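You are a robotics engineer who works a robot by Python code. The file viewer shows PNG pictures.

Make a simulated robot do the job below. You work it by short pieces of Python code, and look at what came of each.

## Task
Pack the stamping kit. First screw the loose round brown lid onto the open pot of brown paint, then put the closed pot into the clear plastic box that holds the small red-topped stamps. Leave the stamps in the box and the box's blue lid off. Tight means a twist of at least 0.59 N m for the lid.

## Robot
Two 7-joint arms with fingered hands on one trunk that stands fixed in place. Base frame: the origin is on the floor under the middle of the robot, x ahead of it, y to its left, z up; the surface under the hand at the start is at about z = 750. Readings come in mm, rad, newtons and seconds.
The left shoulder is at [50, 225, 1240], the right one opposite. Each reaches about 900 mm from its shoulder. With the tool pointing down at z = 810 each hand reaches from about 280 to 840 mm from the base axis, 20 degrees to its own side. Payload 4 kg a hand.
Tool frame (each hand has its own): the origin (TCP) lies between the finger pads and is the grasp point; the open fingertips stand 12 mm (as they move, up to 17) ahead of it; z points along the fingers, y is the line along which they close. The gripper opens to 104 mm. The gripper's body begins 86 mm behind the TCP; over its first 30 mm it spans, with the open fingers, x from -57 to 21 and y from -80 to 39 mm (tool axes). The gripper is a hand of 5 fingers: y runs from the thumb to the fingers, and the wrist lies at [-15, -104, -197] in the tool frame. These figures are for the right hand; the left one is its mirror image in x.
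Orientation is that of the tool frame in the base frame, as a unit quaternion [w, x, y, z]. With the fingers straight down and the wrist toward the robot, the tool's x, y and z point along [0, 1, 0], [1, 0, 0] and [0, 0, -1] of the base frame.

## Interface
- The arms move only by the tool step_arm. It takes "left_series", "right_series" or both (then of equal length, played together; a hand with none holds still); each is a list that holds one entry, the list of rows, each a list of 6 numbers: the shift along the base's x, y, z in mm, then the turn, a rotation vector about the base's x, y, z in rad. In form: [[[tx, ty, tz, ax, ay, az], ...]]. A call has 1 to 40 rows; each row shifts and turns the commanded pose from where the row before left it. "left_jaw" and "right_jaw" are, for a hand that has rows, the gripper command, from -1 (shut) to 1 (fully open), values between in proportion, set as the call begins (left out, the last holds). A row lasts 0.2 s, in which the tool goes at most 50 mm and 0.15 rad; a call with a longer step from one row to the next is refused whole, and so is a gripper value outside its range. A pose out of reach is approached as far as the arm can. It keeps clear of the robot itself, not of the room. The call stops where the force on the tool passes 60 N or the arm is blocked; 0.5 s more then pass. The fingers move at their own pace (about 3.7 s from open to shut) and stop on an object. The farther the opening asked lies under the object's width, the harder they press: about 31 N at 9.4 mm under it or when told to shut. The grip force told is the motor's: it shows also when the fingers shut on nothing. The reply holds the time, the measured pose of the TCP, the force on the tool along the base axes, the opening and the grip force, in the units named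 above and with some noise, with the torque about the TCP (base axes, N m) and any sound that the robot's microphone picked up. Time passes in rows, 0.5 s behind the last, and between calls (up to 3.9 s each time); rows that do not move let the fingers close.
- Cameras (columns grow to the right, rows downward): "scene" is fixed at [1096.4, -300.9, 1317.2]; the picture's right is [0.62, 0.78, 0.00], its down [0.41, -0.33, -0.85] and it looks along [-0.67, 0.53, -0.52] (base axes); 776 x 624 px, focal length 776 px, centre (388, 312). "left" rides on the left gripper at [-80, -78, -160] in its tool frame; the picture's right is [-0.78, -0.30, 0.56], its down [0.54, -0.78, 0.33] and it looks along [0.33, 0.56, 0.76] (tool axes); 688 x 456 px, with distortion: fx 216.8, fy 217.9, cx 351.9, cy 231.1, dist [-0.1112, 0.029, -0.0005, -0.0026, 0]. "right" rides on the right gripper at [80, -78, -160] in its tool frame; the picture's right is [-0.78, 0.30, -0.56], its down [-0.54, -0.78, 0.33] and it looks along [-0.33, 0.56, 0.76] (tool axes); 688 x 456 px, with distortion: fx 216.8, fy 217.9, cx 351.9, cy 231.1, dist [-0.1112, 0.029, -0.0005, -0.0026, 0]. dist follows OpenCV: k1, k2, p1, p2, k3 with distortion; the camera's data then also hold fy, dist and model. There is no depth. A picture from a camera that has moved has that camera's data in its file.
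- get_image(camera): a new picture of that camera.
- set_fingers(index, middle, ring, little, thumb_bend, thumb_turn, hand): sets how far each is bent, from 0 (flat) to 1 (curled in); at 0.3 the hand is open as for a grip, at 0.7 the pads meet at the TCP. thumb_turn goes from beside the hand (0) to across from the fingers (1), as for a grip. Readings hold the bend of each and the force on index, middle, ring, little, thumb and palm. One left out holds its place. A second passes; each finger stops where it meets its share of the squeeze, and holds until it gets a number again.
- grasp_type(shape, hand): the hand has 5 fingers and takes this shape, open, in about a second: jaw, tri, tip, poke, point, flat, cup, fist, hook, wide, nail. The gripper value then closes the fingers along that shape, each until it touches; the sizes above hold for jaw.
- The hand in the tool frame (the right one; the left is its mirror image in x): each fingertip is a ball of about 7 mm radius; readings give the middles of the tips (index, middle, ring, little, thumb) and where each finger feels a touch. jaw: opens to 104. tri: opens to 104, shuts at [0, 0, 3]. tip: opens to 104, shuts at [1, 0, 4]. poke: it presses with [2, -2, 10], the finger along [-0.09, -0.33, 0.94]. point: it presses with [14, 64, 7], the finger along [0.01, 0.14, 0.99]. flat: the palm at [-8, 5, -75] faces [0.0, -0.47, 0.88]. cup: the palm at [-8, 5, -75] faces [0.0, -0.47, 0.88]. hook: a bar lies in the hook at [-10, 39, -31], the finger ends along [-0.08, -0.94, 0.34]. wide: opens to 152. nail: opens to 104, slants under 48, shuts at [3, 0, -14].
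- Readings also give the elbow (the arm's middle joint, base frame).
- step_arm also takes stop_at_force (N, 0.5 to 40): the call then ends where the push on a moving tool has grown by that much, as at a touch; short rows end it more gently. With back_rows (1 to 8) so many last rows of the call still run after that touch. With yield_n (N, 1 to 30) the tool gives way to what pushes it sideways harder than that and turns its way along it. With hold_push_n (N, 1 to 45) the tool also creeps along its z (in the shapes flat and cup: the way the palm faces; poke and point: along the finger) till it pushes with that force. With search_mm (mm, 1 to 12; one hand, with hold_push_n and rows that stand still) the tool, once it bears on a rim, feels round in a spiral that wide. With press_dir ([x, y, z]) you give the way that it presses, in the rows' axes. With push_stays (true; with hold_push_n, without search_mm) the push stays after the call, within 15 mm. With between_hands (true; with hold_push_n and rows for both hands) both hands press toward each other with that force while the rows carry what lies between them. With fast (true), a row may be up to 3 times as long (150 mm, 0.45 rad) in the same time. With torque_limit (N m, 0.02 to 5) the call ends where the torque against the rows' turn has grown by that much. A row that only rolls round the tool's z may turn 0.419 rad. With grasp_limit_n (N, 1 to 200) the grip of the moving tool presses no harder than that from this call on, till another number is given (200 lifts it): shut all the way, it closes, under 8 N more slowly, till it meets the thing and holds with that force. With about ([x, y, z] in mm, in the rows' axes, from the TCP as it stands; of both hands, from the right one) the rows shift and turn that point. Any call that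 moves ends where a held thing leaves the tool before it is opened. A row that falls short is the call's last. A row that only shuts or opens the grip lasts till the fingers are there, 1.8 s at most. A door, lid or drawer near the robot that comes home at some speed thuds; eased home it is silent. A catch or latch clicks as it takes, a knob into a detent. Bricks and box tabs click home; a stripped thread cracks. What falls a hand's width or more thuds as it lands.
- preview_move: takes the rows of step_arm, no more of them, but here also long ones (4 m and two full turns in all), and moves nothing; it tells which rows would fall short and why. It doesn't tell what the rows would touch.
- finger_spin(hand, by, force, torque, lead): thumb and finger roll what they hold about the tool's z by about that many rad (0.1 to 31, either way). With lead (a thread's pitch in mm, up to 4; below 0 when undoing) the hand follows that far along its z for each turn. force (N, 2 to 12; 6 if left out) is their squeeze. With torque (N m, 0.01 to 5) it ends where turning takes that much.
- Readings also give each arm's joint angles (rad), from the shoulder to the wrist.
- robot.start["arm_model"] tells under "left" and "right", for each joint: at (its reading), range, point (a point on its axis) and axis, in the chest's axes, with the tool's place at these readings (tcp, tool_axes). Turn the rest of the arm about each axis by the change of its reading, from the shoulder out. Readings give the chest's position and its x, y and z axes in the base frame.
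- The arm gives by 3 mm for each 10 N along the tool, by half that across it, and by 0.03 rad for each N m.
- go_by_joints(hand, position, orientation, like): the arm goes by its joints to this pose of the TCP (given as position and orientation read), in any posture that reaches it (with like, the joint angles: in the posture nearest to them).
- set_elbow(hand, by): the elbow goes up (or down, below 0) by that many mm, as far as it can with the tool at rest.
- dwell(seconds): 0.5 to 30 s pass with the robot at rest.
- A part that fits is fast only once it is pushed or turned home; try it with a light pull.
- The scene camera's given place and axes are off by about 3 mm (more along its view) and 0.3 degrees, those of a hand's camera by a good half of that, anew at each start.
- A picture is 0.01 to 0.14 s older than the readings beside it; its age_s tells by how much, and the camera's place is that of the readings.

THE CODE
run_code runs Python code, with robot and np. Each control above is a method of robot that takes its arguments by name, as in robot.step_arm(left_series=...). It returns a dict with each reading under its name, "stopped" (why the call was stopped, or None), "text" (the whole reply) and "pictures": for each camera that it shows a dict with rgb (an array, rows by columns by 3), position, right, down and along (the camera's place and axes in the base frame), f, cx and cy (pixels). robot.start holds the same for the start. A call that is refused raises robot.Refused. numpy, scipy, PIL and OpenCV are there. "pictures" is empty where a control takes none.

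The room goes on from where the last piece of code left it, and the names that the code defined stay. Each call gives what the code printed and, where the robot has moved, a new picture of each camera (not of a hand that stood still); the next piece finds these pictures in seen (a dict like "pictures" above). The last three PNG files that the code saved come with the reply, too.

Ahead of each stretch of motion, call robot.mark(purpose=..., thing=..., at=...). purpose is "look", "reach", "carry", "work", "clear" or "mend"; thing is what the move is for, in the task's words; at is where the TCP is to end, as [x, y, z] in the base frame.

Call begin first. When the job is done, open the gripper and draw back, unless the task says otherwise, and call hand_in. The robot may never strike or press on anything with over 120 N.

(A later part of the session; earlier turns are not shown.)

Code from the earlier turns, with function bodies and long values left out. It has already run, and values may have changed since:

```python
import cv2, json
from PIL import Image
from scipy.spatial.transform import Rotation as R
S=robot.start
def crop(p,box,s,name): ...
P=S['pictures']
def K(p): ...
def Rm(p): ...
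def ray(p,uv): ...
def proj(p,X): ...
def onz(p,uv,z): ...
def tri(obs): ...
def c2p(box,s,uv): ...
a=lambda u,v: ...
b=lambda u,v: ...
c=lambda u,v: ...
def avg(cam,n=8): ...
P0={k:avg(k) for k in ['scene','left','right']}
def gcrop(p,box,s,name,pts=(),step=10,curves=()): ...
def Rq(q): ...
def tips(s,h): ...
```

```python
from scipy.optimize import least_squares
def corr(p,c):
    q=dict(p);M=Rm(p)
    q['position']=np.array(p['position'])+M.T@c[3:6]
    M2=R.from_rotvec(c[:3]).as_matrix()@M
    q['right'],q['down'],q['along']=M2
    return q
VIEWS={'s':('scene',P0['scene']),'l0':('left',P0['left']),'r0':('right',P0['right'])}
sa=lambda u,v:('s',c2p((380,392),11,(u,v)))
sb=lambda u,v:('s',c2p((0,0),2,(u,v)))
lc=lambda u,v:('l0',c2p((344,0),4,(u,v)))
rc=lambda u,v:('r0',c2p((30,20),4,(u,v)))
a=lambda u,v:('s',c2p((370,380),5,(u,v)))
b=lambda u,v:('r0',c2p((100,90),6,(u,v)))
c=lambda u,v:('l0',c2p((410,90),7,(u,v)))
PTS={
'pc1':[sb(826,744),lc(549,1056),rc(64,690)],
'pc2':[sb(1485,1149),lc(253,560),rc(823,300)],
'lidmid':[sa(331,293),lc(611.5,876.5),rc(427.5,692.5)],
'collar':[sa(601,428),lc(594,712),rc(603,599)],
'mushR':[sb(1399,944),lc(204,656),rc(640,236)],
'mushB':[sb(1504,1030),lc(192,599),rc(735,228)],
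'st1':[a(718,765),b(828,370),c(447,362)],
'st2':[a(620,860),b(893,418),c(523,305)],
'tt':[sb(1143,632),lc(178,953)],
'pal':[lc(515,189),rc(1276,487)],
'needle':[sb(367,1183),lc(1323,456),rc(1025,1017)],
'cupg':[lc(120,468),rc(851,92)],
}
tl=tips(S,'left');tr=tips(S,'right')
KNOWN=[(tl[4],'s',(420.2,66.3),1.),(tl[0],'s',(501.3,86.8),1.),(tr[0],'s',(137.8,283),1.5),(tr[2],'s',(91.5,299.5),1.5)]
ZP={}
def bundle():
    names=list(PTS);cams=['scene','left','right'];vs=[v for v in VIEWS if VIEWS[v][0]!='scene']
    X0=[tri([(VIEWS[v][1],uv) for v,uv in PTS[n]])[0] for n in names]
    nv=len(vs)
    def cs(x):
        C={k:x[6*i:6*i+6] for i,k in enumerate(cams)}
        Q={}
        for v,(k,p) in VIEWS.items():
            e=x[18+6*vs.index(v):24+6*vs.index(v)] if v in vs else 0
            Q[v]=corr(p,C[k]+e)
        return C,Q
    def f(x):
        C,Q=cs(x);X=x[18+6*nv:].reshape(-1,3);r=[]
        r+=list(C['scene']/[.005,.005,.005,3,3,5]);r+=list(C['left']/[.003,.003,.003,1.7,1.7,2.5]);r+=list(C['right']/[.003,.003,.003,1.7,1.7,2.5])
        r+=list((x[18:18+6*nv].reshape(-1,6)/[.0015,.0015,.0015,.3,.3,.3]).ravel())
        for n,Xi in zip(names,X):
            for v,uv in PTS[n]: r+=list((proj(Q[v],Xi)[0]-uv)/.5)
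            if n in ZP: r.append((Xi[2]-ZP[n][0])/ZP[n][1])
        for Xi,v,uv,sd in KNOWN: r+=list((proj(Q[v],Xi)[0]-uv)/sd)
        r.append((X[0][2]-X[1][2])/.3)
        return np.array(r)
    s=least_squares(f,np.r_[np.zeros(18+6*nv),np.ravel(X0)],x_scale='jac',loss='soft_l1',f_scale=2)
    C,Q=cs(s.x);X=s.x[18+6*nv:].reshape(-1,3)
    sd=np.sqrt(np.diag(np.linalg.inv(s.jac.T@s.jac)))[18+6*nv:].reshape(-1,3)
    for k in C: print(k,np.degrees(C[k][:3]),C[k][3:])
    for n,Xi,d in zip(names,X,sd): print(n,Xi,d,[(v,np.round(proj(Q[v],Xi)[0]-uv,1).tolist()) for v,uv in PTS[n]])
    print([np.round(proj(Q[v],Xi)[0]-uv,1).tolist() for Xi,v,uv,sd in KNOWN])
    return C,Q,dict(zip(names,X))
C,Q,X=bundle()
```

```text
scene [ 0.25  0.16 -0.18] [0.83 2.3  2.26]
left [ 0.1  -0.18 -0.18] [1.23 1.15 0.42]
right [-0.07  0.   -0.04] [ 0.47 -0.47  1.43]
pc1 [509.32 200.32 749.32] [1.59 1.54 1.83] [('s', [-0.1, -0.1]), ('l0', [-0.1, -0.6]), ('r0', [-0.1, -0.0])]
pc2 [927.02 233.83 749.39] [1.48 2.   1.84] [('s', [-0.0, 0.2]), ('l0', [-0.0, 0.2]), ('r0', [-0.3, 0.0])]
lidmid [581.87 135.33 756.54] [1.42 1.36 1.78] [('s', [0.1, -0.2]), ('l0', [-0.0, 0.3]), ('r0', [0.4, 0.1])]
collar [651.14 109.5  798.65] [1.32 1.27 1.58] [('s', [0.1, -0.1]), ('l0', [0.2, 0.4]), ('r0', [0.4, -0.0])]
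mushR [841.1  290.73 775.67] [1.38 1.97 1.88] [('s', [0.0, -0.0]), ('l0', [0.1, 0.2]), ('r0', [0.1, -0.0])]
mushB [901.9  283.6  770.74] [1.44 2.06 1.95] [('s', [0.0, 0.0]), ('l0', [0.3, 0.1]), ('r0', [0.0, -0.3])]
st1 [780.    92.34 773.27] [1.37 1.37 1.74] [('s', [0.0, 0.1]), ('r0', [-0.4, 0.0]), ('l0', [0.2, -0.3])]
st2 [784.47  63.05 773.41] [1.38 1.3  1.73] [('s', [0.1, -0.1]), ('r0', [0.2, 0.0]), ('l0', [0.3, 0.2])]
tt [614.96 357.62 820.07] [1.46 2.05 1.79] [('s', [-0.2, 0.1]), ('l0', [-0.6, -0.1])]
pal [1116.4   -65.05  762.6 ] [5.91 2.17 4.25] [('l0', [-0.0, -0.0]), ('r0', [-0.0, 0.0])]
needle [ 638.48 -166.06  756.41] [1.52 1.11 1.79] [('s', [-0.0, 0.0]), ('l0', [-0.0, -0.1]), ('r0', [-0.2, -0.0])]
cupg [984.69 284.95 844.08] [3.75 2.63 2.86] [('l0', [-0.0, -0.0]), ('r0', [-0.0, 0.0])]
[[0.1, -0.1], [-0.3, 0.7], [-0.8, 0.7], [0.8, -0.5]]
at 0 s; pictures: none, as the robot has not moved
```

```python
ZP['pc1']=(750.3,0.8)
C,Q,X=bundle()
def circ(c,r,z,n=72):
    t=np.linspace(0,2*np.pi,n,endpoint=False);return np.c_[c[0]+r*np.cos(t),c[1]+r*np.sin(t),np.full(n,z)]
def dcurve(p,C3,uv):
    w=proj(p,C3);return np.array([np.min(np.linalg.norm(w-u,axis=1)) for u in uv])
pot=X['collar'][:2];lid=X['lidmid'][:2]
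def fitrz(c,pix,r,z):
    uv=[sa(*q)[1] for q in pix]
    s=least_squares(lambda x:[np.linalg.norm(onz(Q['s'],u,x[1])[:2]-c)-x[0] for u in uv],[r,z]);return s.x,s.fun
print('neck top',fitrz(pot,[(384,297),(828,297),(605,159),(610,438),(470,408),(760,395),(450,197),(760,200)],21,812))
print('neck bottom',fitrz(pot,[(605,552),(470,520),(750,512),(392,420)],21,800))
print('collar',fitrz(pot,[(353,420),(850,425),(605,594),(450,553),(770,548)],23,800))
print('shoulder',fitrz(pot,[(590,743),(700,730),(800,678),(882,570)],27,780))
print('bottom',fitrz(pot,[(600,1008),(450,982),(350,912),(760,975),(870,850)],27,752))
print('lid top',fitrz(lid,[(330,100),(107,240),(558,240),(320,385),(180,345),(180,140),(490,140)],25,765))
print('lid bot',fitrz(lid,[(105,340),(160,440),(240,477),(310,486)],25,750))
def rrect(cx,cy,ang,L,W,r,z,n=400):
    t=np.linspace(0,np.pi/2,25);o=[]
    cs=[(L/2-r,W/2-r),(-L/2+r,W/2-r),(-L/2+r,-W/2+r),(L/2-r,-W/2+r)]
    arcs=[np.c_[c[0]+r*np.cos(t+i*np.pi/2),c[1]+r*np.sin(t+i*np.pi/2)] for i,c in enumerate(cs)]
    for i in range(4):
        o+=list(arcs[i]);o+=list(np.linspace(arcs[i][-1],arcs[(i+1)%4][0],50))
    o=np.array(o)@np.array([[np.cos(ang),np.sin(ang)],[-np.sin(ang),np.cos(ang)]])
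    return np.c_[o+[cx,cy],np.full(len(o),z)]
def sdrr(pt,x):
    d=pt[:2]-x[:2];ca,sn=np.cos(x[2]),np.sin(x[2]);q=np.abs([d[0]*ca+d[1]*sn,-d[0]*sn+d[1]*ca])-[x[3]/2-x[5],x[4]/2-x[5]]
    return np.linalg.norm(np.maximum(q,0))+min(max(q),0)-x[5]
rim=[a(225,600),a(245,535),a(500,335),a(640,230),a(725,202),a(800,216),a(970,305),a(1044,400),a(1020,465),a(245,655),a(450,805),a(550,835),a(650,808),a(900,575),c(600,172),c(740,285),c(700,228),c(350,640),c(540,186)]
rim=rim[:-2]+rim[-1:]+[b(450,240),b(980,400)]
s=least_squares(lambda x:[sdrr(onz(Q[v],uv,x[6]),x) for v,uv in rim],[750,120,1.72,180,110,25,810],loss='soft_l1');print(s.x,s.fun);BOX=s.x
cv_=lambda v:[proj(Q[v],rrect(*BOX))]
gcrop(Q['s'],(370,380,600,590),5,'a.png',curves=cv_('s'))
gcrop(Q['r0'],(100,90,300,220),6,'b.png',curves=cv_('r0'))
gcrop(Q['l0'],(410,90,540,240),7,'c.png',curves=cv_('l0'))
for q in [(443,583),(568,663),(465,755),(340,668),(590,677),(718,765),(620,860)]: print(onz(Q['s'],a(*q)[1],774))
for q in [(290,850),(480,980),(550,995),(620,955),(945,645),(720,455),(500,600),(900,540)]: print('bot',onz(Q['s'],a(*q)[1],752))
```

```text
scene [ 0.24  0.16 -0.18] [0.68 2.36 2.62]
left [ 0.07 -0.18 -0.17] [1.44 0.82 0.58]
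right [-0.08 -0.01 -0.05] [ 0.56 -0.64  1.55]
pc1 [509.76 199.9  750.14] [1.3  1.27 0.74] [('s', [-0.1, -0.2]), ('l0', [-0.0, -0.6]), ('r0', [-0.1, -0.0])]
pc2 [926.93 233.28 750.21] [1.46 1.66 0.79] [('s', [-0.0, 0.2]), ('l0', [0.0, 0.2]), ('r0', [-0.3, 0.0])]
lidmid [582.16 135.05 757.2 ] [1.28 1.24 1.17] [('s', [0.1, -0.2]), ('l0', [-0.0, 0.3]), ('r0', [0.4, 0.1])]
collar [651.34 109.24 799.23] [1.25 1.16 1.04] [('s', [0.1, -0.1]), ('l0', [0.2, 0.4]), ('r0', [0.4, -0.0])]
mushR [841.1  290.2  776.36] [1.37 1.64 1.25] [('s', [0.0, -0.0]), ('l0', [0.1, 0.2]), ('r0', [0.1, -0.0])]
mushB [901.83 283.05 771.44] [1.43 1.73 1.31] [('s', [0.0, 0.0]), ('l0', [0.3, 0.1]), ('r0', [0.0, -0.3])]
st1 [780.06  92.07 773.9 ] [1.36 1.25 1.16] [('s', [0.0, 0.1]), ('r0', [-0.4, 0.0]), ('l0', [0.2, -0.3])]
st2 [784.53  62.81 774.04] [1.37 1.21 1.16] [('s', [0.1, -0.1]), ('r0', [0.2, 0.0]), ('l0', [0.3, 0.2])]
tt [615.2  357.06 820.68] [1.36 1.7  1.27] [('s', [-0.2, 0.1]), ('l0', [-0.6, -0.2])]
pal [1116.05  -65.21  763.39] [5.85 2.14 3.92] [('l0', [-0.0, -0.0]), ('r0', [-0.0, 0.0])]
needle [ 638.69 -165.99  757.01] [1.45 1.1  1.29] [('s', [-0.1, 0.0]), ('l0', [-0.1, -0.1]), ('r0', [-0.2, -0.0])]
cupg [984.57 284.44 844.68] [3.74 2.41 2.58] [('l0', [-0.0, -0.0]), ('r0', [-0.0, 0.0])]
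[[0.2, -0.0], [-0.2, 0.8], [-0.9, 0.8], [0.7, -0.4]]
neck top (array([ 19.85, 814.76]), array([ 0.42,  0.19, -0.25, -0.09,  0.49, -0.8 , -0.15,  0.18]))
neck bottom (array([ 19.31, 801.1 ]), array([ 0.05,  0.35, -0.5 ,  0.1 ]))
collar (array([ 22.72, 799.42]), array([ 0.17, -0.01,  0.34,  0.08, -0.58]))
shoulder (array([ 25.94, 784.73]), array([ 0.55,  0.06, -0.93,  0.33]))
bottom (array([ 26.88, 752.43]), array([-0.21,  0.24,  0.04, -0.03, -0.05]))
lid top (array([ 22.62, 763.87]), array([-0.04,  0.17,  0.12, -0.07, -0.07, -0.44,  0.32]))
lid bot (array([ 23.15, 750.97]), array([-0.12,  0.32,  0.16, -0.37]))
[745.9  105.44   1.71 167.74  91.96  30.21 808.24] [ 0.06  0.56  0.04 -0.51  1.53  0.49 -0.19 -0.85  0.18 -0.08 -0.03  1.39
  0.59 -0.15  1.04 -0.98 -0.06 -0.38 -0.71 -1.61]
[715.79  83.9  774.  ]
[745.36  88.18 774.  ]
[749.79  57.87 774.  ]
[719.81  54.15 774.  ]
[750.41  88.92 774.  ]
[780.05  92.02 774.  ]
[784.5   62.69 774.  ]
bot [732.33  31.7  752.  ]
bot [775.52  38.88 752.  ]
bot [785.61  46.32 752.  ]
bot [787.1   62.18 752.  ]
bot [773.48 164.67 752.  ]
bot [709.26 168.9  752.  ]
bot [710.7 105.2 752. ]
bot [748.86 179.4  752.  ]
at 0 s; pictures: a.png, b.png, c.png
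```

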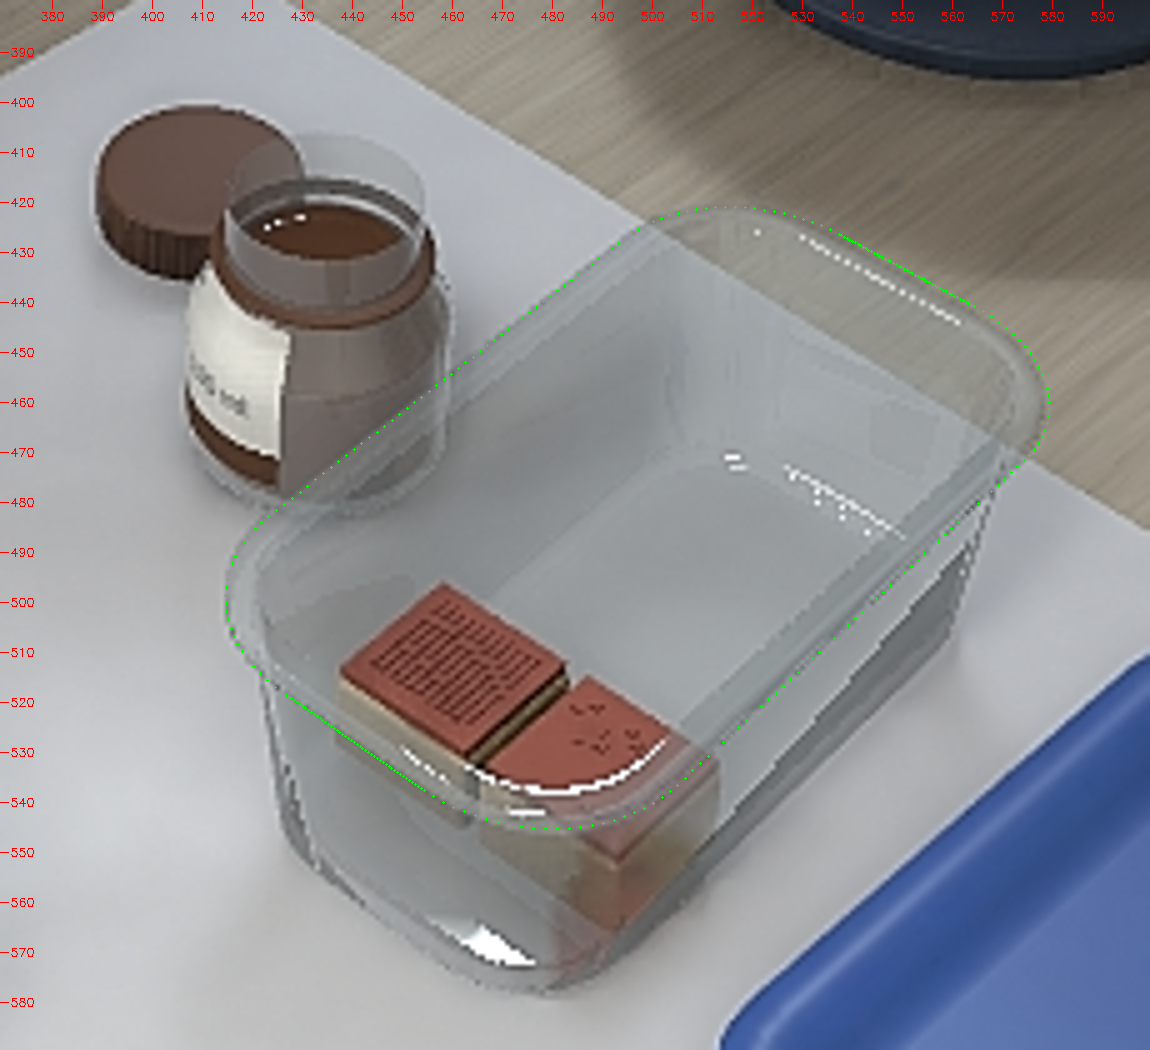

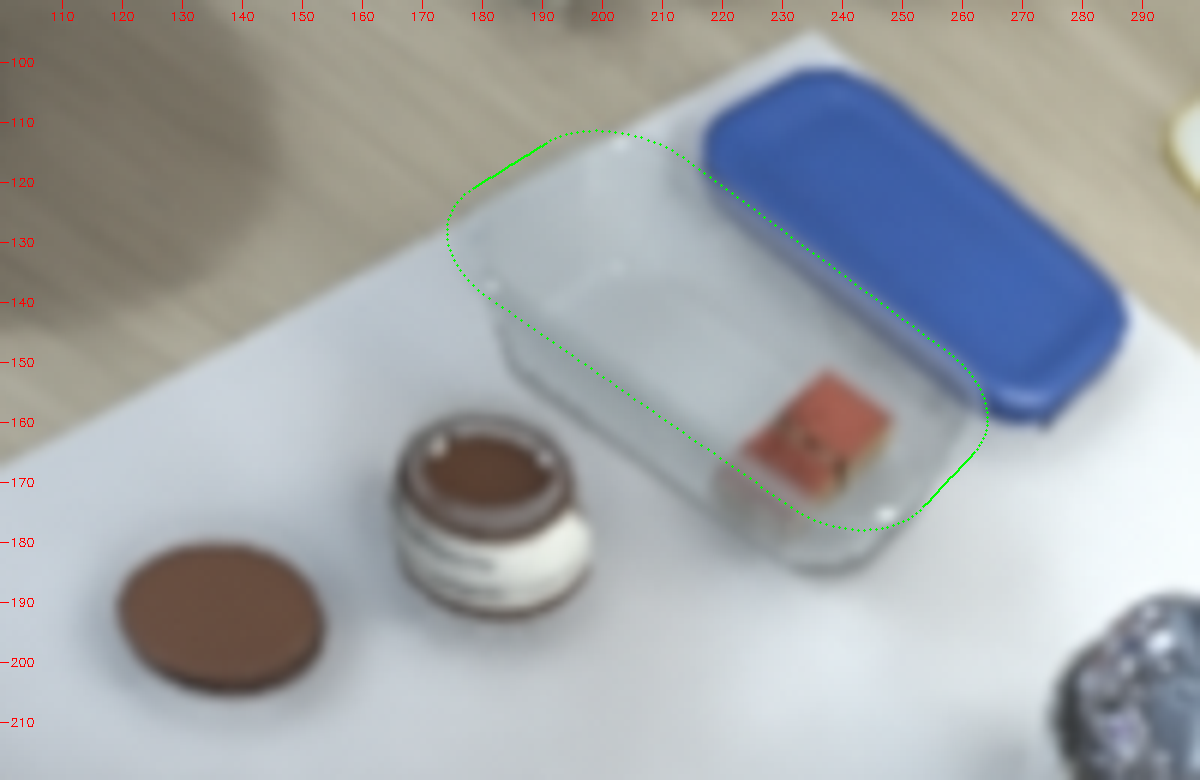

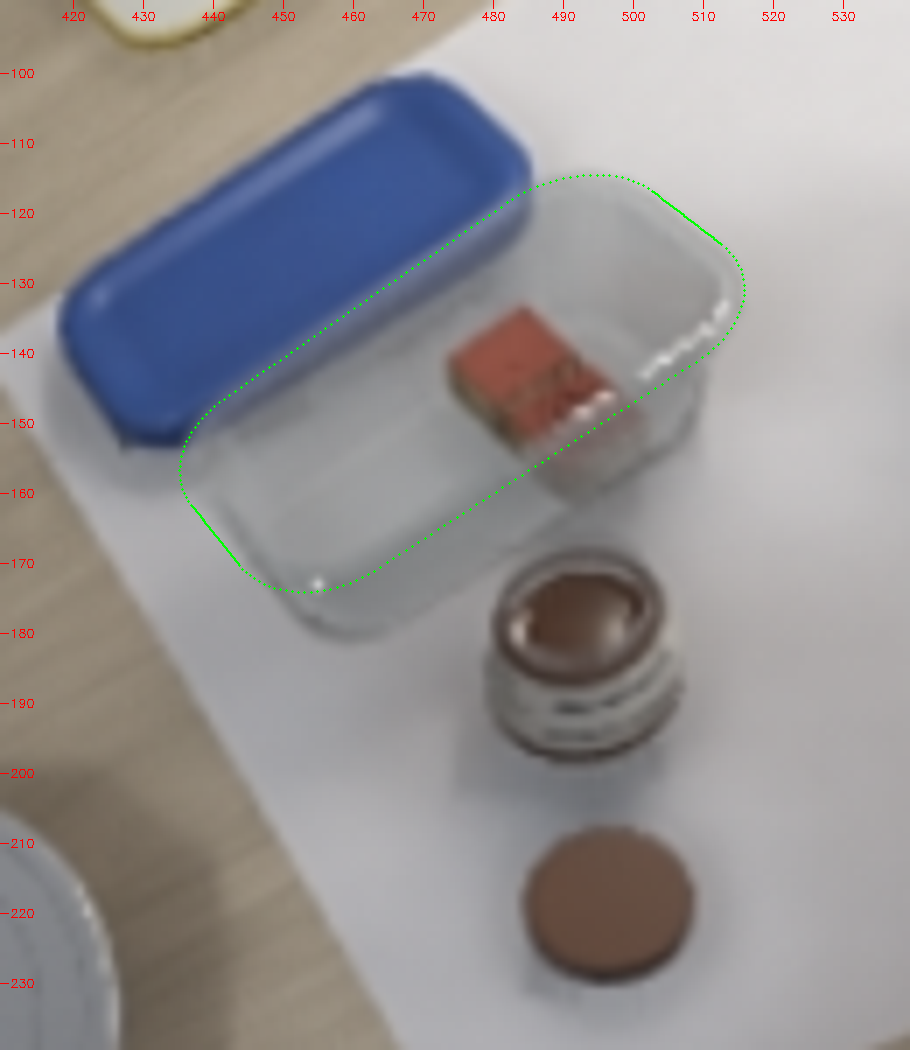

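```python
def t2b(s,h,p):
    p=np.atleast_2d(np.array(p,float)).copy()
    if h=='left': p[:,0]*=-1
    return np.array(s[h+'_position'])+Rq(s[h+'_orientation']).apply(p)
LEN={'i':(48,26,14),'m':(50,32,14),'r':(50,32,14),'l':(44.5,22,14)}
OBR={'i':[(198,305),(243,442),(268,517)],'m':[(140,328),(214,470),(231,557)],'r':[(68,340),(140,472),(172,557)],'l':[(3,345),(62,452),(95,513)]}
OBL={'i':[(480,2),(491.5,47.5),(497.5,72)],'m':[None,(518,42),(517.5,71)],'r':[None]*3,'l':[None]*3}
TO={'i':[6,59,3],'m':[-11,59,4],'r':[-28,60,0],'l':[-43,57,-19]}
for k in LEN:
    def f(x):
        J=np.r_[x.reshape(3,3),[TO[k]]];r=[]
        for j in range(3):
            r+=list(proj(Q['s'],t2b(S,'right',J[j]))[0]-sb(*OBR[k][j])[1])
            if OBL[k][j]: r+=list(proj(Q['s'],t2b(S,'left',J[j]))[0]-OBL[k][j])
            r.append((np.linalg.norm(J[j+1]-J[j])-LEN[k][j])*.5)
        r+=list((x-x0)*.03)
        return r
    x0=(np.array(TO[k])+np.array([[0,-35,-80],[0,0,-40],[0,3,-13]])).ravel().astype(float)
    s=least_squares(f,x0);J=np.r_[s.x.reshape(3,3),[TO[k]]];print(k,J.round(1).tolist(),np.linalg.norm(np.diff(J,axis=0),axis=1),s.cost)
# thumb from left scene + left cam
Rl=Rq(S['left_orientation'])
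for u,w in [((424.5,50),(371,328)),((431.5,22),(343,317))]:
    x,e=tri([(Q['s'],u),(Q['l0'],w)]);print(Rl.inv().apply(x-S['left_position'])*[-1,1,1],e)
gcrop(Q['l0'],(160,160,420,380),5,'a.png',step=20,pts=proj(Q['l0'],tips(S,'left')))
gcrop(Q['r0'],(290,160,550,380),5,'b.png',step=20,pts=proj(Q['r0'],tips(S,'right')))
import inspect
print([m for m in dir(robot) if not m.startswith('_')])
```

```text
i [[12.8, 28.9, -81.3], [10.5, 45.0, -37.9], [9.3, 53.9, -13.4], [6.0, 59.0, 3.0]] [46.37 26.16 17.43] 6.49636288894712
m [[-9.8, 32.8, -81.5], [-10.7, 63.6, -42.0], [-12.0, 64.7, -11.2], [-11.0, 59.0, 4.0]] [50.12 30.87 16.27] 1.61867840343805
r [[-26.2, 16.5, -78.1], [-30.0, 54.2, -45.6], [-26.5, 54.3, -13.7], [-28.0, 60.0, 0.0]] [49.93 32.07 14.91] 0.21679896869759646
l [[-43.1, 8.8, -79.4], [-48.6, 46.4, -56.6], [-44.7, 49.1, -34.8], [-43.0, 57.0, -19.0]] [44.4  22.26 17.79] 2.326428781749391
[  4.55 -50.62 -17.8 ] [array([-0.9,  0.5]), array([-1.5, -0.6])]
[  3.94 -42.78 -48.28] [array([-1.5,  1.1]), array([-3.2, -1.1])]
['Refused', 'start']
at 0 s; pictures: a.png, b.png
```

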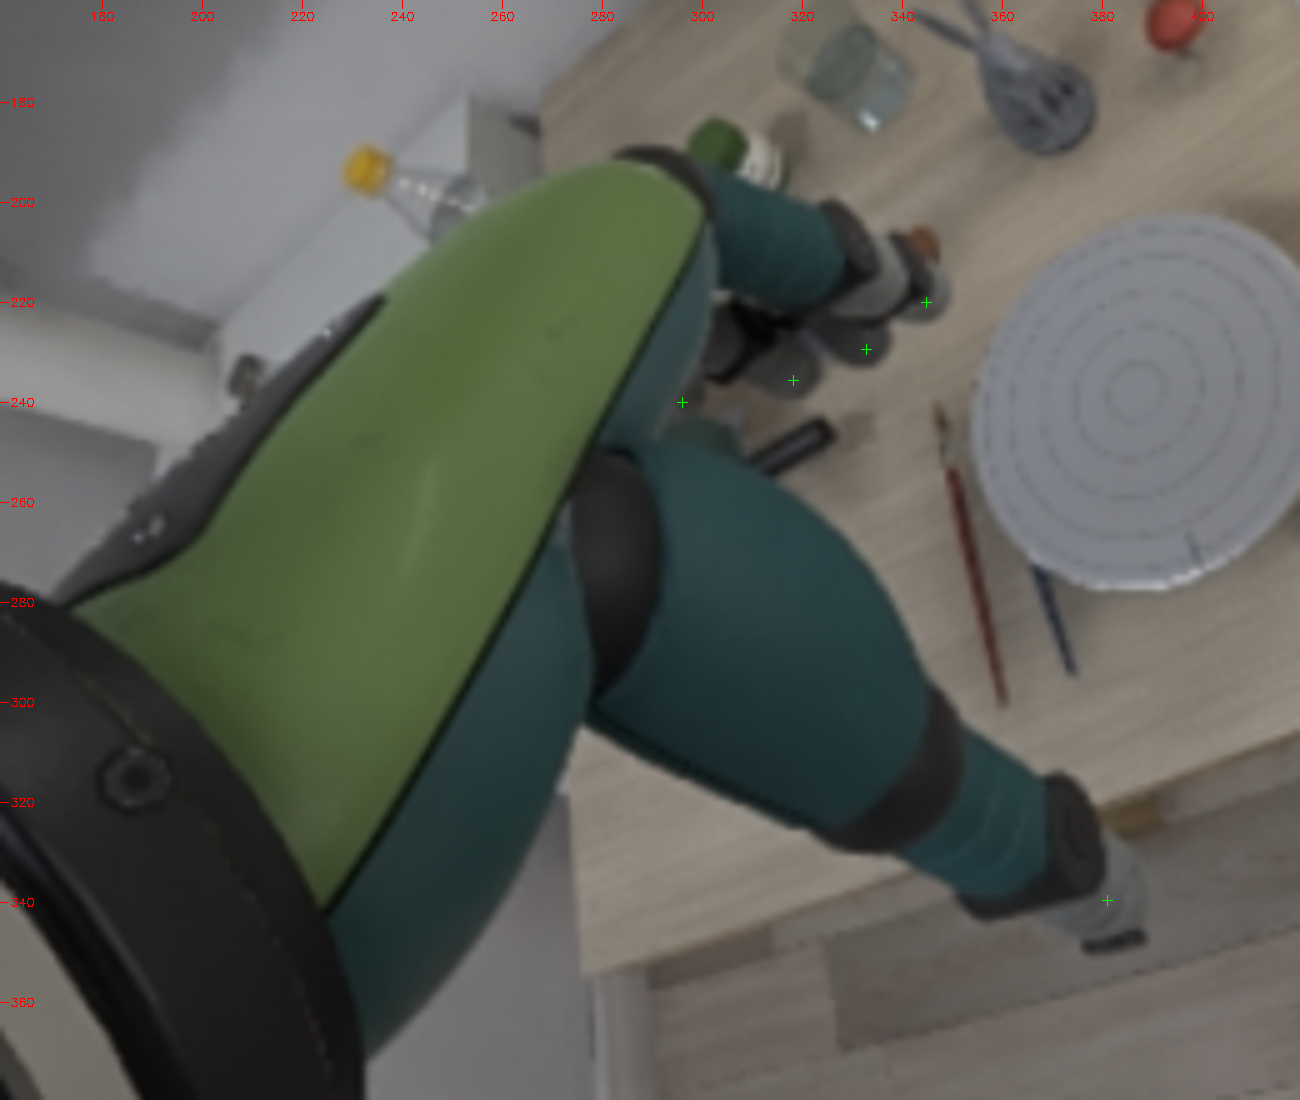

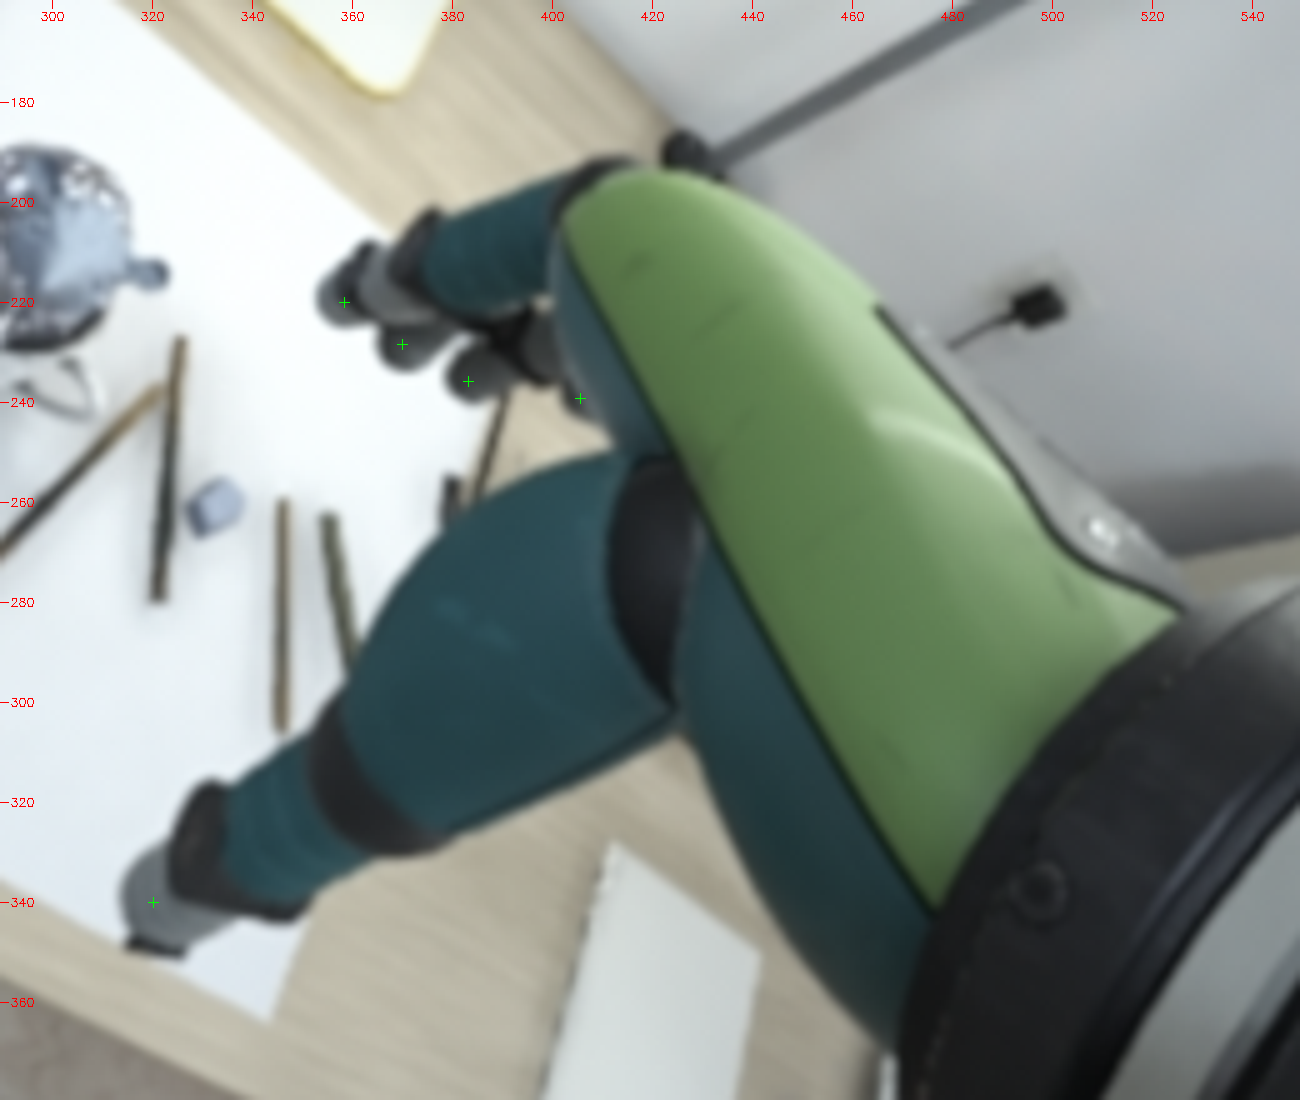

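```python
FJ={'i':[(13,29,-81),(10.5,45,-38),(8.5,54,-13),(6,59,3)],'m':[(-10,32,-81),(-11,64,-42),(-11.5,65,-11),(-11,59,4)],
'r':[(-29,22,-80),(-32,57,-46),(-30,62,-14),(-28,60,0)],'l':[(-46,12,-84),(-49,47,-56),(-46,54,-34),(-43,57,-19)],'t':[(5,-22,-92),(4,-43,-48),(2,-52,-18),(0,-59,2)]}
FR={'i':(11,9,8.5,7),'m':(11,10,9,7),'r':(11,10,9,7),'l':(11,9,8,7),'t':(18,12,9.5,7.5)}
def finger(k,ytip):
    J=np.array(FJ[k],float);v=J[3]-J[0];L=np.hypot(v[1],v[2])
    a0=np.arctan2(v[1],v[2]);a1=np.arcsin(np.clip((ytip-J[0][1])/L,-1,1))
    J2=J[0]+R.from_rotvec([a0-a1,0,0]).apply(J-J[0])
    if abs(ytip)<59 and k!='l':
        J2[:,2]=J[0][2]+(J2[:,2]-J[0][2])*(J[3][2]+1-J[0][2])/(J2[3][2]-J[0][2])
    o=[]
    for j in range(3):
        for t in np.linspace(0,1,5): o.append(np.r_[J2[j]*(1-t)+J2[j+1]*t,FR[k][j]*(1-t)+FR[k][j+1]*t])
    return np.array(o)
def curled(k):
    b=np.array(FJ[k][0],float);L=LEN[k];J=[b,b+[0,-5,L[0]]];J.append(J[-1]+[0,-L[1]*.95,L[1]*.3]);J.append(J[-1]+[0,-8,-13])
    return np.array([np.r_[J[j]*(1-t)+J[j+1]*t,FR[k][j]*(1-t)+FR[k][j+1]*t] for j in range(3) for t in np.linspace(0,1,5)])
def palm():
    o=[]
    for k in 'imrl':
        b=np.array(FJ[k][0],float);e=np.array([-15+(b[0]+15)*.6,-45,-150])
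        for t in np.linspace(0,1,7): o.append(np.r_[b*(1-t)+e*t,11+12*t])
    o+=[[-15,-62,-160,42],[-15,-104,-197,48],[88,-86,-172,30]]
    return np.array(o)
def hand(w,shape='jaw',yr=None):
    y=w/2+7;o=[palm(),finger('t',-y),finger('i',y)]
    o.append(curled('m') if shape=='tip' else finger('m',y))
    for k in 'rl': o.append(finger(k,y if yr is None else yr) if shape=='jaw' else curled(k))
    return np.vstack(o)
def place(H,h,pos,Rt):
    p=H[:,:3].copy()
    if h=='left': p[:,0]*=-1
    return np.c_[np.array(pos)+Rt.apply(p),H[:,3]]
Rz=lambda d:R.from_euler('z',d,degrees=True)
DOWN=R.from_matrix(np.array([[0,1,0],[1,0,0],[0,0,-1.]]).T)
top=lambda psi:Rz(psi)*DOWN
SIDE=R.from_matrix(np.array([[0,0,1],[0,-1,0],[1,0,0.]]).T)
def side(phi,th,ro): return Rz(phi)*R.from_euler('y',th,degrees=True)*R.from_euler('x',-ro,degrees=True)*SIDE
def clr(A,B):
    D=np.linalg.norm(A[:,None,:3]-B[None,:,:3],axis=2)-A[:,None,3]-B[None,:,3];i=np.unravel_index(D.argmin(),D.shape);return D.min(),i
BOXP=np.vstack([np.c_[rrect(BOX[0],BOX[1],BOX[2],BOX[3]-d,BOX[4]-d,BOX[5]-d/2,z)[::2],np.zeros(150)] for d,z in [(0,808),(10,808),(10,800),(12,785),(14,770),(16,755)]])
for th in [15,20,25,30,35,40]:
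  for ro in [0,8,15]:
    H=hand(55);Rt=side(15,th,ro)
    A=place(H,'right',np.r_[pot,0]-Rt.apply([0,0,3])*[1,1,0],Rt);h=753-(A[:,2]-A[:,3]).min();A[:,2]+=h
    tp=Rt.apply([[0,-34,3],[6,34,4],[-11,34,4],[-28,34,0]])[:,2]+h-750
    res=[]
    for sh,w in [('tip',46),('tip',60),('tri',46),('tri',60)]:
        cs=[clr(A,place(hand(w,sh),'left',np.r_[pot,813],top(ps)))[0] for ps in range(-120,61,15)];res.append(round(min(cs),1))
    print(th,ro,round(h-750,1),tp,'box',round(clr(A,BOXP)[0],1),res,np.round(cs).astype(int))
```

```text
15 0 49.4 [48.63 54.17 37.75 22.36] box 33.6 [np.float64(-10.2), np.float64(-13.6), np.float64(-14.8), np.float64(-13.6)] [-13 -12 -14 -11  -9 -13 -11  -5   4   9   5  -3  -9]
15 8 44.4 [39.02 53.64 37.38 22.16] box 32.6 [np.float64(-12.0), np.float64(-13.8), np.float64(-14.8), np.float64(-13.8)] [-11 -13 -14 -11  -8  -3  -5  -2   5  12   3  -5 -11]
15 15 40.0 [30.73 53.07 37.21 22.38] box 31.8 [np.float64(-13.6), np.float64(-13.7), np.float64(-14.8), np.float64(-13.7)] [-10 -14 -12  -9  -7  -3   2   3   8  10   1  -7 -13]
20 0 47.6 [46.57 51.87 35.89 21.29] box 33.4 [np.float64(-10.4), np.float64(-14.7), np.float64(-14.8), np.float64(-14.7)] [-12 -12 -15 -12  -8 -12 -11  -5   4   9   4  -3  -9]
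20 8 42.7 [37.22 51.35 35.54 21.08] box 32.0 [np.float64(-11.8), np.float64(-13.8), np.float64(-14.7), np.float64(-13.8)] [-11 -13 -14 -11  -7  -4  -6  -3   4  11   3  -5 -11]
20 15 37.8 [28.54 50.18 34.75 20.68] box 31.1 [np.float64(-12.9), np.float64(-14.4), np.float64(-14.7), np.float64(-14.4)] [-10 -14 -11  -9  -6  -2   1   2   7   9   1  -7 -14]
25 0 45.5 [44.23 49.25 33.84 20.12] box 33.5 [np.float64(-12.7), np.float64(-14.3), np.float64(-13.6), np.float64(-14.3)] [-13 -12 -14 -11 -13 -12 -11  -5   2   8   4  -4 -10]
25 8 40.8 [35.21 48.75 33.5  19.93] box 31.8 [np.float64(-12.0), np.float64(-13.5), np.float64(-14.3), np.float64(-13.5)] [-11 -14 -12 -11  -6  -5  -7  -3   4  10   2  -6 -11]
25 15 36.1 [26.84 47.62 32.74 19.54] box 30.6 [np.float64(-12.9), np.float64(-14.4), np.float64(-13.7), np.float64(-14.4)] [-10 -14 -12  -9  -5  -1   0   1   6   8  -1  -7 -13]
30 0 43.1 [41.63 46.33 31.61 18.88] box 33.8 [np.float64(-24.5), np.float64(-24.5), np.float64(-24.5), np.float64(-24.5)] [-13 -12 -14 -24 -21 -13 -12 -14  -7   7   3  -4 -10]
30 8 38.6 [33.01 45.86 31.28 18.7 ] box 31.8 [np.float64(-11.5), np.float64(-13.7), np.float64(-15.3), np.float64(-13.7)] [-11 -13 -14 -10  -5  -5  -8  -4   4   9   1  -6 -12]
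30 15 34.1 [25.01 44.77 30.55 18.33] box 30.4 [np.float64(-13.4), np.float64(-14.6), np.float64(-14.7), np.float64(-14.6)] [ -9 -15 -12  -8  -5   0  -1  -1   5   7  -1  -8 -14]
35 0 40.5 [38.79 43.13 29.21 17.58] box 34.5 [np.float64(-35.8), np.float64(-35.8), np.float64(-35.8), np.float64(-35.8)] [-12 -12 -17 -36 -22 -13 -21 -24 -12   6   2  -5 -11]
35 8 36.2 [30.64 42.69 28.9  17.4 ] box 32.2 [np.float64(-18.0), np.float64(-18.0), np.float64(-18.0), np.float64(-18.0)] [-10 -14 -13 -18  -6  -5  -9  -5   3   8   0  -7 -13]
35 15 32.0 [23.07 41.66 28.21 17.05] box 30.7 [np.float64(-12.9), np.float64(-14.0), np.float64(-13.2), np.float64(-14.0)] [-10 -14 -12  -8  -5   1  -3  -2   4   5  -2 -10 -14]
40 0 37.7 [35.73 39.69 26.66 16.21] box 35.5 [np.float64(-38.0), np.float64(-38.0), np.float64(-38.0), np.float64(-38.0)] [-12 -12 -29 -38 -16 -18 -31 -29 -12   1   0  -6 -11]
40 8 33.7 [28.11 39.27 26.37 16.05] box 33.1 [np.float64(-24.8), np.float64(-24.8), np.float64(-24.8), np.float64(-24.8)] [-10 -13 -19 -25  -6  -7 -14 -11   2   6  -2  -8 -12]
40 15 29.7 [21.03 38.31 25.73 15.72] box 31.5 [np.float64(-14.4), np.float64(-16.3), np.float64(-14.4), np.float64(-16.3)] [-10 -16 -11  -9  -4   0  -5  -4   3   4  -4  -9 -15]
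at 0 s; pictures: none, as the robot has not moved
```

```python
def seg(k,J): return np.array([np.r_[J[j]*(1-t)+J[j+1]*t,FR[k][j]*(1-t)+FR[k][j+1]*t] for j in range(3) for t in np.linspace(0,1,5)])
def byang(k,angs):
    J=[np.array(FJ[k][0],float)];L=list(LEN[k]);L[2]=16
    for j in range(3): J.append(np.array([FJ[k][j+1][0],J[-1][1]+L[j]*np.sin(np.radians(angs[j])),J[-1][2]+L[j]*np.cos(np.radians(angs[j]))]))
    return seg(k,J)
curled=lambda k:byang(k,(4,-72,-152) if k in 'im' else (-6,-82,-162))
flat=lambda k:byang(k,(50,50,50))
def hand2(w,code):
    y=w/2+7;o=[palm(),finger('t',-y)];nm=['palm']*28+['flange','wrist','cam']+['t%d'%i for i in range(15)]
    for k,ch in zip('imrl',code):
        o.append({'g':lambda:finger(k,y),'c':lambda:curled(k),'f':lambda:flat(k),'o':lambda:finger(k,59)}[ch]());nm+=[k+str(i) for i in range(15)]
    return np.vstack(o),nm
PS=list(range(-105,106,15));print(PS)
TH={s:[place(hand2(w,cd)[0],'left',np.r_[pot,813.5],top(ps)) for ps in PS] for s,(w,cd) in {'tri46':(46,'ggcc'),'tri60':(60,'ggcc')}.items()}
nmT=hand2(46,'ggcc')[1]
for code in ['ggcc','ggff','fggf','fggg']:
  for th in [10,20,30,40]:
    for ro in [0,10,20]:
        H,nm=hand2(55,code);Rt=side(0,th,ro)
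        A=place(H,'right',np.r_[pot,0]-Rt.apply([0,0,3])*[1,1,0],Rt);lo=(A[:,2]-A[:,3]);h=753-lo.min();A[:,2]+=h
        tp=Rt.apply([[0,-34,3],[6,34,4],[-11,34,4],[-28,34,0]])[:,2]+h-750
        cs=[min([clr(A,TH[s][i]) for s in TH],key=lambda x:x[0]) for i in range(len(PS))]
        w=min(cs,key=lambda x:x[0])
        print(code,th,ro,'h',round(h-750),nm[lo.argmin()],tp.round().astype(int),np.round([x[0] for x in cs]).astype(int),nm[w[1][0]],nmT[w[1][1]])
```

```text
[-105, -90, -75, -60, -45, -30, -15, 0, 15, 30, 45, 60, 75, 90, 105]
ggcc 10 0 h 53 l4 [53 59 42 26] [-13 -12 -11 -15 -11  -5   4  12   5  -3  -9 -14 -13 -12 -16] t9 m14
ggcc 10 10 h 52 l9 [45 63 46 30] [-14 -13 -12  -7  -8  -3   5  10   2  -6 -12 -15 -13 -12  -9] i8 t12
ggcc 10 20 h 66 wrist [54 82 66 51] [-15 -15 -13 -14 -12  -5   3   4  -4 -10 -16 -16 -15 -14 -14] i9 t8
ggcc 20 0 h 44 l4 [43 49 33 18] [-14  -9  -5  -9 -10  -4   3  13   5  -3  -9 -14 -11  -7 -11] i8 i14
ggcc 20 10 h 43 l9 [37 53 37 23] [-14 -13 -10  -5  -5  -2   5  10   2  -6 -12 -14 -12 -10  -6] i8 i13
ggcc 20 20 h 44 l9 [32 59 44 30] [-14 -15 -13 -11  -3   0   6   6  -2 -10 -15 -14 -16 -13 -12] i9 t13
ggcc 30 0 h 35 l4 [33 38 23 10] [-10 -17 -14  -6  -8  -6   1  11   4  -3  -9 -11  -6  -2  -8] cam cam
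ggcc 30 10 h 34 l9 [27 42 28 15] [-13  -9  -5   0  -3  -2   4   9   1  -6 -13 -14 -10  -6  -2] i7 t14
ggcc 30 20 h 34 l9 [23 47 33 22] [-15 -12 -10  -5   1   1   6   5  -4 -10 -16 -14 -15 -11  -6] i4 t12
ggcc 40 0 h 24 l4 [22 26 13  3] [-18 -25  -8  -7 -18 -16  -9   4   3  -4  -9  -9  -3   0  -6] cam cam
ggcc 40 10 h 24 l9 [18 31 18  7] [-11 -12   0   1  -4  -3   2   7  -1  -7 -13 -14  -7  -2  -3] i4 t14
ggcc 40 20 h 24 l9 [13 35 23 13] [-15 -11  -6   0   1   0   3   2  -5 -12 -17 -14 -11  -7  -9] i3 t12
ggff 10 0 h 51 l4 [50 56 39 23] [-13 -12  -9 -12 -11  -5   4  13   5  -3  -9 -13 -14 -10 -13] i11 t14
ggff 10 10 h 49 wrist [43 60 44 28] [-14 -13 -11  -6  -6  -2   5  11   2  -6 -12 -15 -13 -12  -8] i8 t13
ggff 10 20 h 66 wrist [54 82 66 51] [-15 -15 -13 -14 -12  -5   3   4  -4 -10 -16 -16 -15 -14 -14] i9 t8
ggff 20 0 h 40 l9 [39 44 28 14] [-11  -6  -1  -6  -8  -4   4  13   6  -3  -9 -11  -7  -3  -8] i7 t14
ggff 20 10 h 31 l4 [24 41 25 11] [ -7  -4   0   5   5   5  10  12   3  -5 -10  -9  -4  -1   4] i6 t14
ggff 20 20 h 30 wrist [18 45 30 16] [-11  -9  -5   0   4  10  13   8  -1  -8 -15 -11  -9  -5  -1] i6 t14
ggff 30 0 h 32 l14 [30 35 20  8] [ -8 -14 -11  -4  -7  -4   3  11   4  -3  -9  -9  -3   0  -6] cam cam
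ggff 30 10 h 20 l9 [14 28 14  1] [-3  2  6 11  7  6  8 11  3 -5 -8 -5  1  5  9] i4 t14
ggff 30 20 h 22 t14 [11 35 21 10] [ -9  -5   0   4   9   9  10   6  -1 -10 -14 -10  -6  -2   3] i4 t14
ggff 40 0 h 23 l14 [21 25 12  2] [-18 -24  -8  -6 -17 -15  -8   4   3  -4  -9  -9  -2   1  -6] cam cam
ggff 40 10 h 17 t14 [11 23 11  0] [ -7  -5   4   6   1  -1   3   8   0  -7 -13  -9  -2   1   2] i3 t14
ggff 40 20 h 21 t14 [11 32 20 10] [-13  -9  -3   2   3   1   4   3  -5 -12 -16 -14 -10  -6  -6] i3 t12
fggf 10 0 h 51 l4 [50 56 39 23] [ -1  -5  -8 -12 -11  -5   4  13  13  10   2  -4  -7 -10 -13] t9 m14
fggf 10 10 h 49 wrist [43 60 44 28] [ 0 -1 -1 -5 -6 -2  5 14 20 14  7  3  0 -3 -6] t9 m14
fggf 10 20 h 66 wrist [54 82 66 51] [-14 -10 -13 -14 -12  -5   3  12  10  10   2  -5 -10 -13 -14] t9 m14
fggf 20 0 h 40 l9 [39 44 28 14] [ 8  4 -1 -6 -8 -4  4 13 17 15 10  5  1 -3 -8] t8 m14
fggf 20 10 h 31 l4 [24 41 25 11] [13 15 12  8  5  5 10 16 21 19 16 14 14 10  6] t6 t14
fggf 20 20 h 30 wrist [18 45 30 16] [ 6  7 11 14 10 10 13 19 17 14 11  7  7 10 12] m7 i14
fggf 30 0 h 35 r14 [33 38 23 10] [  2 -17 -14  -6  -9  -7   0  11  13  11   9   8   3  -2  -8] cam cam
fggf 30 10 h 29 r14 [23 37 23 10] [11  6 10  4  0  0  6 13 14 12 13 12 12  7  2] t6 t14
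fggf 30 20 h 23 r14 [11 36 22 10] [ 8 10 15 14 10  8 10 13  9  8  7  9 10  6  5] i1 l9
fggf 40 0 h 32 r14 [30 34 21 11] [-25 -32 -13 -14 -25 -23 -11   2   5   3  -2  -2  -3  -5 -12] cam cam
fggf 40 10 h 27 r14 [21 34 21 11] [-10 -15   1  -1  -5  -4   2   9   4   4   5   5   0  -3  -5] cam cam
fggf 40 20 h 22 r14 [11 32 20 11] [ 1  5 12  8  3  1  4  4  0 -2 -1  2 -2 -6 -7] palm l8
fggg 10 0 h 52 l9 [52 57 41 25] [ -2  -6 -10 -13 -11  -5   4  13  12   9   2  -5  -9 -11 -15] t9 m14
fggg 10 10 h 49 wrist [43 60 44 28] [ 0 -1 -1 -5 -6 -2  5 14 20 14  7  3  0 -3 -6] t9 m14
fggg 10 20 h 66 wrist [54 82 66 51] [-14 -10 -13 -14 -12  -5   3  12  10  10   2  -5 -10 -13 -14] t9 m14
fggg 20 0 h 48 l14 [47 52 36 21] [  2  -3  -8 -12 -11  -5   4  13  10  10   4  -1  -6  -9 -13] t9 m14
fggg 20 10 h 41 l14 [35 51 35 21] [ 5  6  3 -2 -4 -1  5 14 20 16 10  6  5  1 -4] t7 t14
fggg 20 20 h 34 l14 [22 49 34 20] [ 4  4  8 11  7  7 11 17 17 14 10  5  4  7  8] m7 i14
fggg 30 0 h 43 l14 [42 46 32 19] [ -2 -24 -20 -13 -12 -14  -6  11   7   6   3   2  -4  -9 -15] cam cam
fggg 30 10 h 37 l14 [31 46 31 19] [ 5 -1  3 -2 -6 -3  4 13 14 12 10  6  6  1 -4] t7 t14
fggg 30 20 h 31 l14 [19 44 30 18] [ 3  5  9  8  4  3  7 13  9  7  7  5  4  1  0] i1 l9
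fggg 40 0 h 38 l14 [36 40 27 16] [-28 -38 -16 -18 -31 -28 -12   1   2   0  -5  -5  -6  -8 -14] cam cam
fggg 40 10 h 33 l14 [26 39 26 16] [-14 -20  -2  -5  -9  -6   2   8   4   3   2   2  -1  -5  -7] cam cam
fggg 40 20 h 27 l14 [16 37 25 15] [  0   4  10   5   0  -1   3   4   0  -2  -1   2  -3  -9 -10] palm l8
at 0 s; pictures: none, as the robot has not moved
```

```python
from scipy.spatial.transform import Slerp
from scipy.interpolate import PchipInterpolator
ST=dict(S)
def pose(h,s=None):
    s=s or ST;return np.array(s[h+'_position'],float),Rq(s[h+'_orientation'])
def deltas(ps):
    return [list(map(float,np.r_[q[0]-p[0],(q[1]*p[1].inv()).as_rotvec()])) for p,q in zip(ps[:-1],ps[1:])]
A3=lambda *x:np.array(x,float)
print('mug',tri([(Q['s'],(299,548)),(Q['r0'],(295,211)),(Q['l0'],(594,76))]))
print('edge',onz(Q['s'],(0,575),750),onz(Q['s'],(500,302),750))
for phi in [25,35,45]:
    Rt=side(phi,21,12);g=np.r_[pot,780]-Rt.apply([0,0,3])*[1,1,0];u=Rz(phi).apply([1,0,0])
    r=robot.preview_move(right_series=[deltas([pose('right'),(g-150*u+[0,0,50],Rt),(g-60*u+[0,0,10],Rt),(g,Rt)])]);print(phi,r['text'])
    H,nm=hand2(55,'fggf');A=place(H,'right',g,Rt);A2=place(hand2(95,'fggf')[0],'right',g,Rt)
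    print('low',(A[:,2]-A[:,3]).min(),(A2[:,2]-A2[:,3]).min(),'box',clr(A,BOXP)[0],clr(A2,BOXP)[0])
    print([(ps,round(min(clr(A,place(hand2(w,'ggcc')[0],'left',np.r_[pot,814.5],top(ps)))[0] for w in (46,60)))) for ps in range(-105,91,15)])
print('top vs box',[(ps,round(clr(place(hand2(58,'ggcc')[0],'left',np.r_[pot,814.5],top(ps)),BOXP)[0])) for ps in range(-105,91,15)])
L=[pose('left'),(np.r_[lid,830],top(15)),(np.r_[lid,768],top(15)),(np.r_[lid,850],top(30))]+[(np.r_[pot,820],top(p)) for p in [45,60,75,60,30,0,-30,-60,-75,-90,-100]]
print(robot.preview_move(left_series=[deltas(L)])['text'])
L=[pose('left'),(np.r_[pot,820],top(-30)),(np.r_[pot,895],top(-30))]+[(A3(741,128,z),top(p)) for z,p in [(895,-30),(819,-30),(819,-35),(819,-40),(819,-45),(819,-50)]]
print(robot.preview_move(left_series=[deltas(L)]))
```

```text
mug (array([723.25, -96.69, 840.02]), [array([-1. , -2.4]), array([1.8, 0.3]), array([-2.8,  2.6])])
edge [ 514.65 -284.76  750.  ] [459.7  401.97 750.  ]
25 right hand would fall short: row 3 (row 3: the arm would meet the robot's body; short by 34.0 mm and 0.0 rad; no clear posture reaches the last pose from here; it does with the tool turned by [0.052, 0.087, 0.244] rad about the base axes)
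right fingertips at the last pose, as now bent (base frame): [[680.0, 62.0, 797.0], [678.0, 56.0, 781.0], [670.0, 49.0, 767.0], [650.0, 38.0, 760.0], [622.0, 160.0, 769.0]]
low 753.7691361629521 755.0523161339089 box 31.521914156065016 28.38820698903055
[(-105, 9), (-90, 13), (-75, 13), (-60, 16), (-45, 13), (-30, 9), (-15, 6), (0, 8), (15, 13), (30, 20), (45, 19), (60, 17), (75, 15), (90, 13)]
35 right hand would fall short: row 3 (row 3: the arm would meet the robot's body; short by 9.0 mm and 0.0 rad; no clear posture reaches the last pose from here; it does with the tool turned by [0.052, 0.105, 0.244] rad about the base axes)
right fingertips at the last pose, as now bent (base frame): [[688.0, 68.0, 797.0], [687.0, 61.0, 781.0], [681.0, 53.0, 767.0], [662.0, 39.0, 760.0], [613.0, 154.0, 769.0]]
low 753.7691361629521 755.052316133909 box 15.311387708103762 15.311387708103762
[(-105, 6), (-90, 11), (-75, 13), (-60, 14), (-45, 16), (-30, 12), (-15, 8), (0, 6), (15, 9), (30, 15), (45, 21), (60, 18), (75, 17), (90, 14)]
45 every row is in reach
right fingertips at the last pose, as now bent (base frame): [[695.0, 75.0, 797.0], [694.0, 68.0, 781.0], [690.0, 59.0, 767.0], [674.0, 42.0, 760.0], [606.0, 147.0, 769.0]]
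low 753.7691361629521 755.0523161339089 box 0.10433128121882085 0.10433128121882085
[(-105, 4), (-90, 7), (-75, 12), (-60, 13), (-45, 14), (-30, 15), (-15, 10), (0, 7), (15, 7), (30, 11), (45, 17), (60, 19), (75, 18), (90, 16)]
top vs box [(-105, 26), (-90, 27), (-75, 24), (-60, 15), (-45, 8), (-30, 3), (-15, 1), (0, 1), (15, 3), (30, 5), (45, 8), (60, 14), (75, 21), (90, 29)]
every row is in reach
left fingertips at the last pose, as now bent (base frame): [[636.0, 53.0, 817.0], [653.0, 49.0, 816.0], [669.0, 45.0, 820.0], [685.0, 46.0, 839.0], [663.0, 168.0, 818.0]]
{'stopped': None, 'text': 'every row is in reach\nleft fingertips at the last pose, as now bent (base frame): [[775.0, 80.0, 816.0], [788.0, 90.0, 815.0], [802.0, 100.0, 819.0], [812.0, 112.0, 838.0], [704.0, 173.0, 817.0]]', 'every row is in reach': '', 'left fingertips at the last pose, as now bent (base frame)': [[775.0, 80.0, 816.0], [788.0, 90.0, 815.0], [802.0, 100.0, 819.0], [812.0, 112.0, 838.0], [704.0, 173.0, 817.0]], 'pictures': {}}
at 0 s; pictures: scene
```

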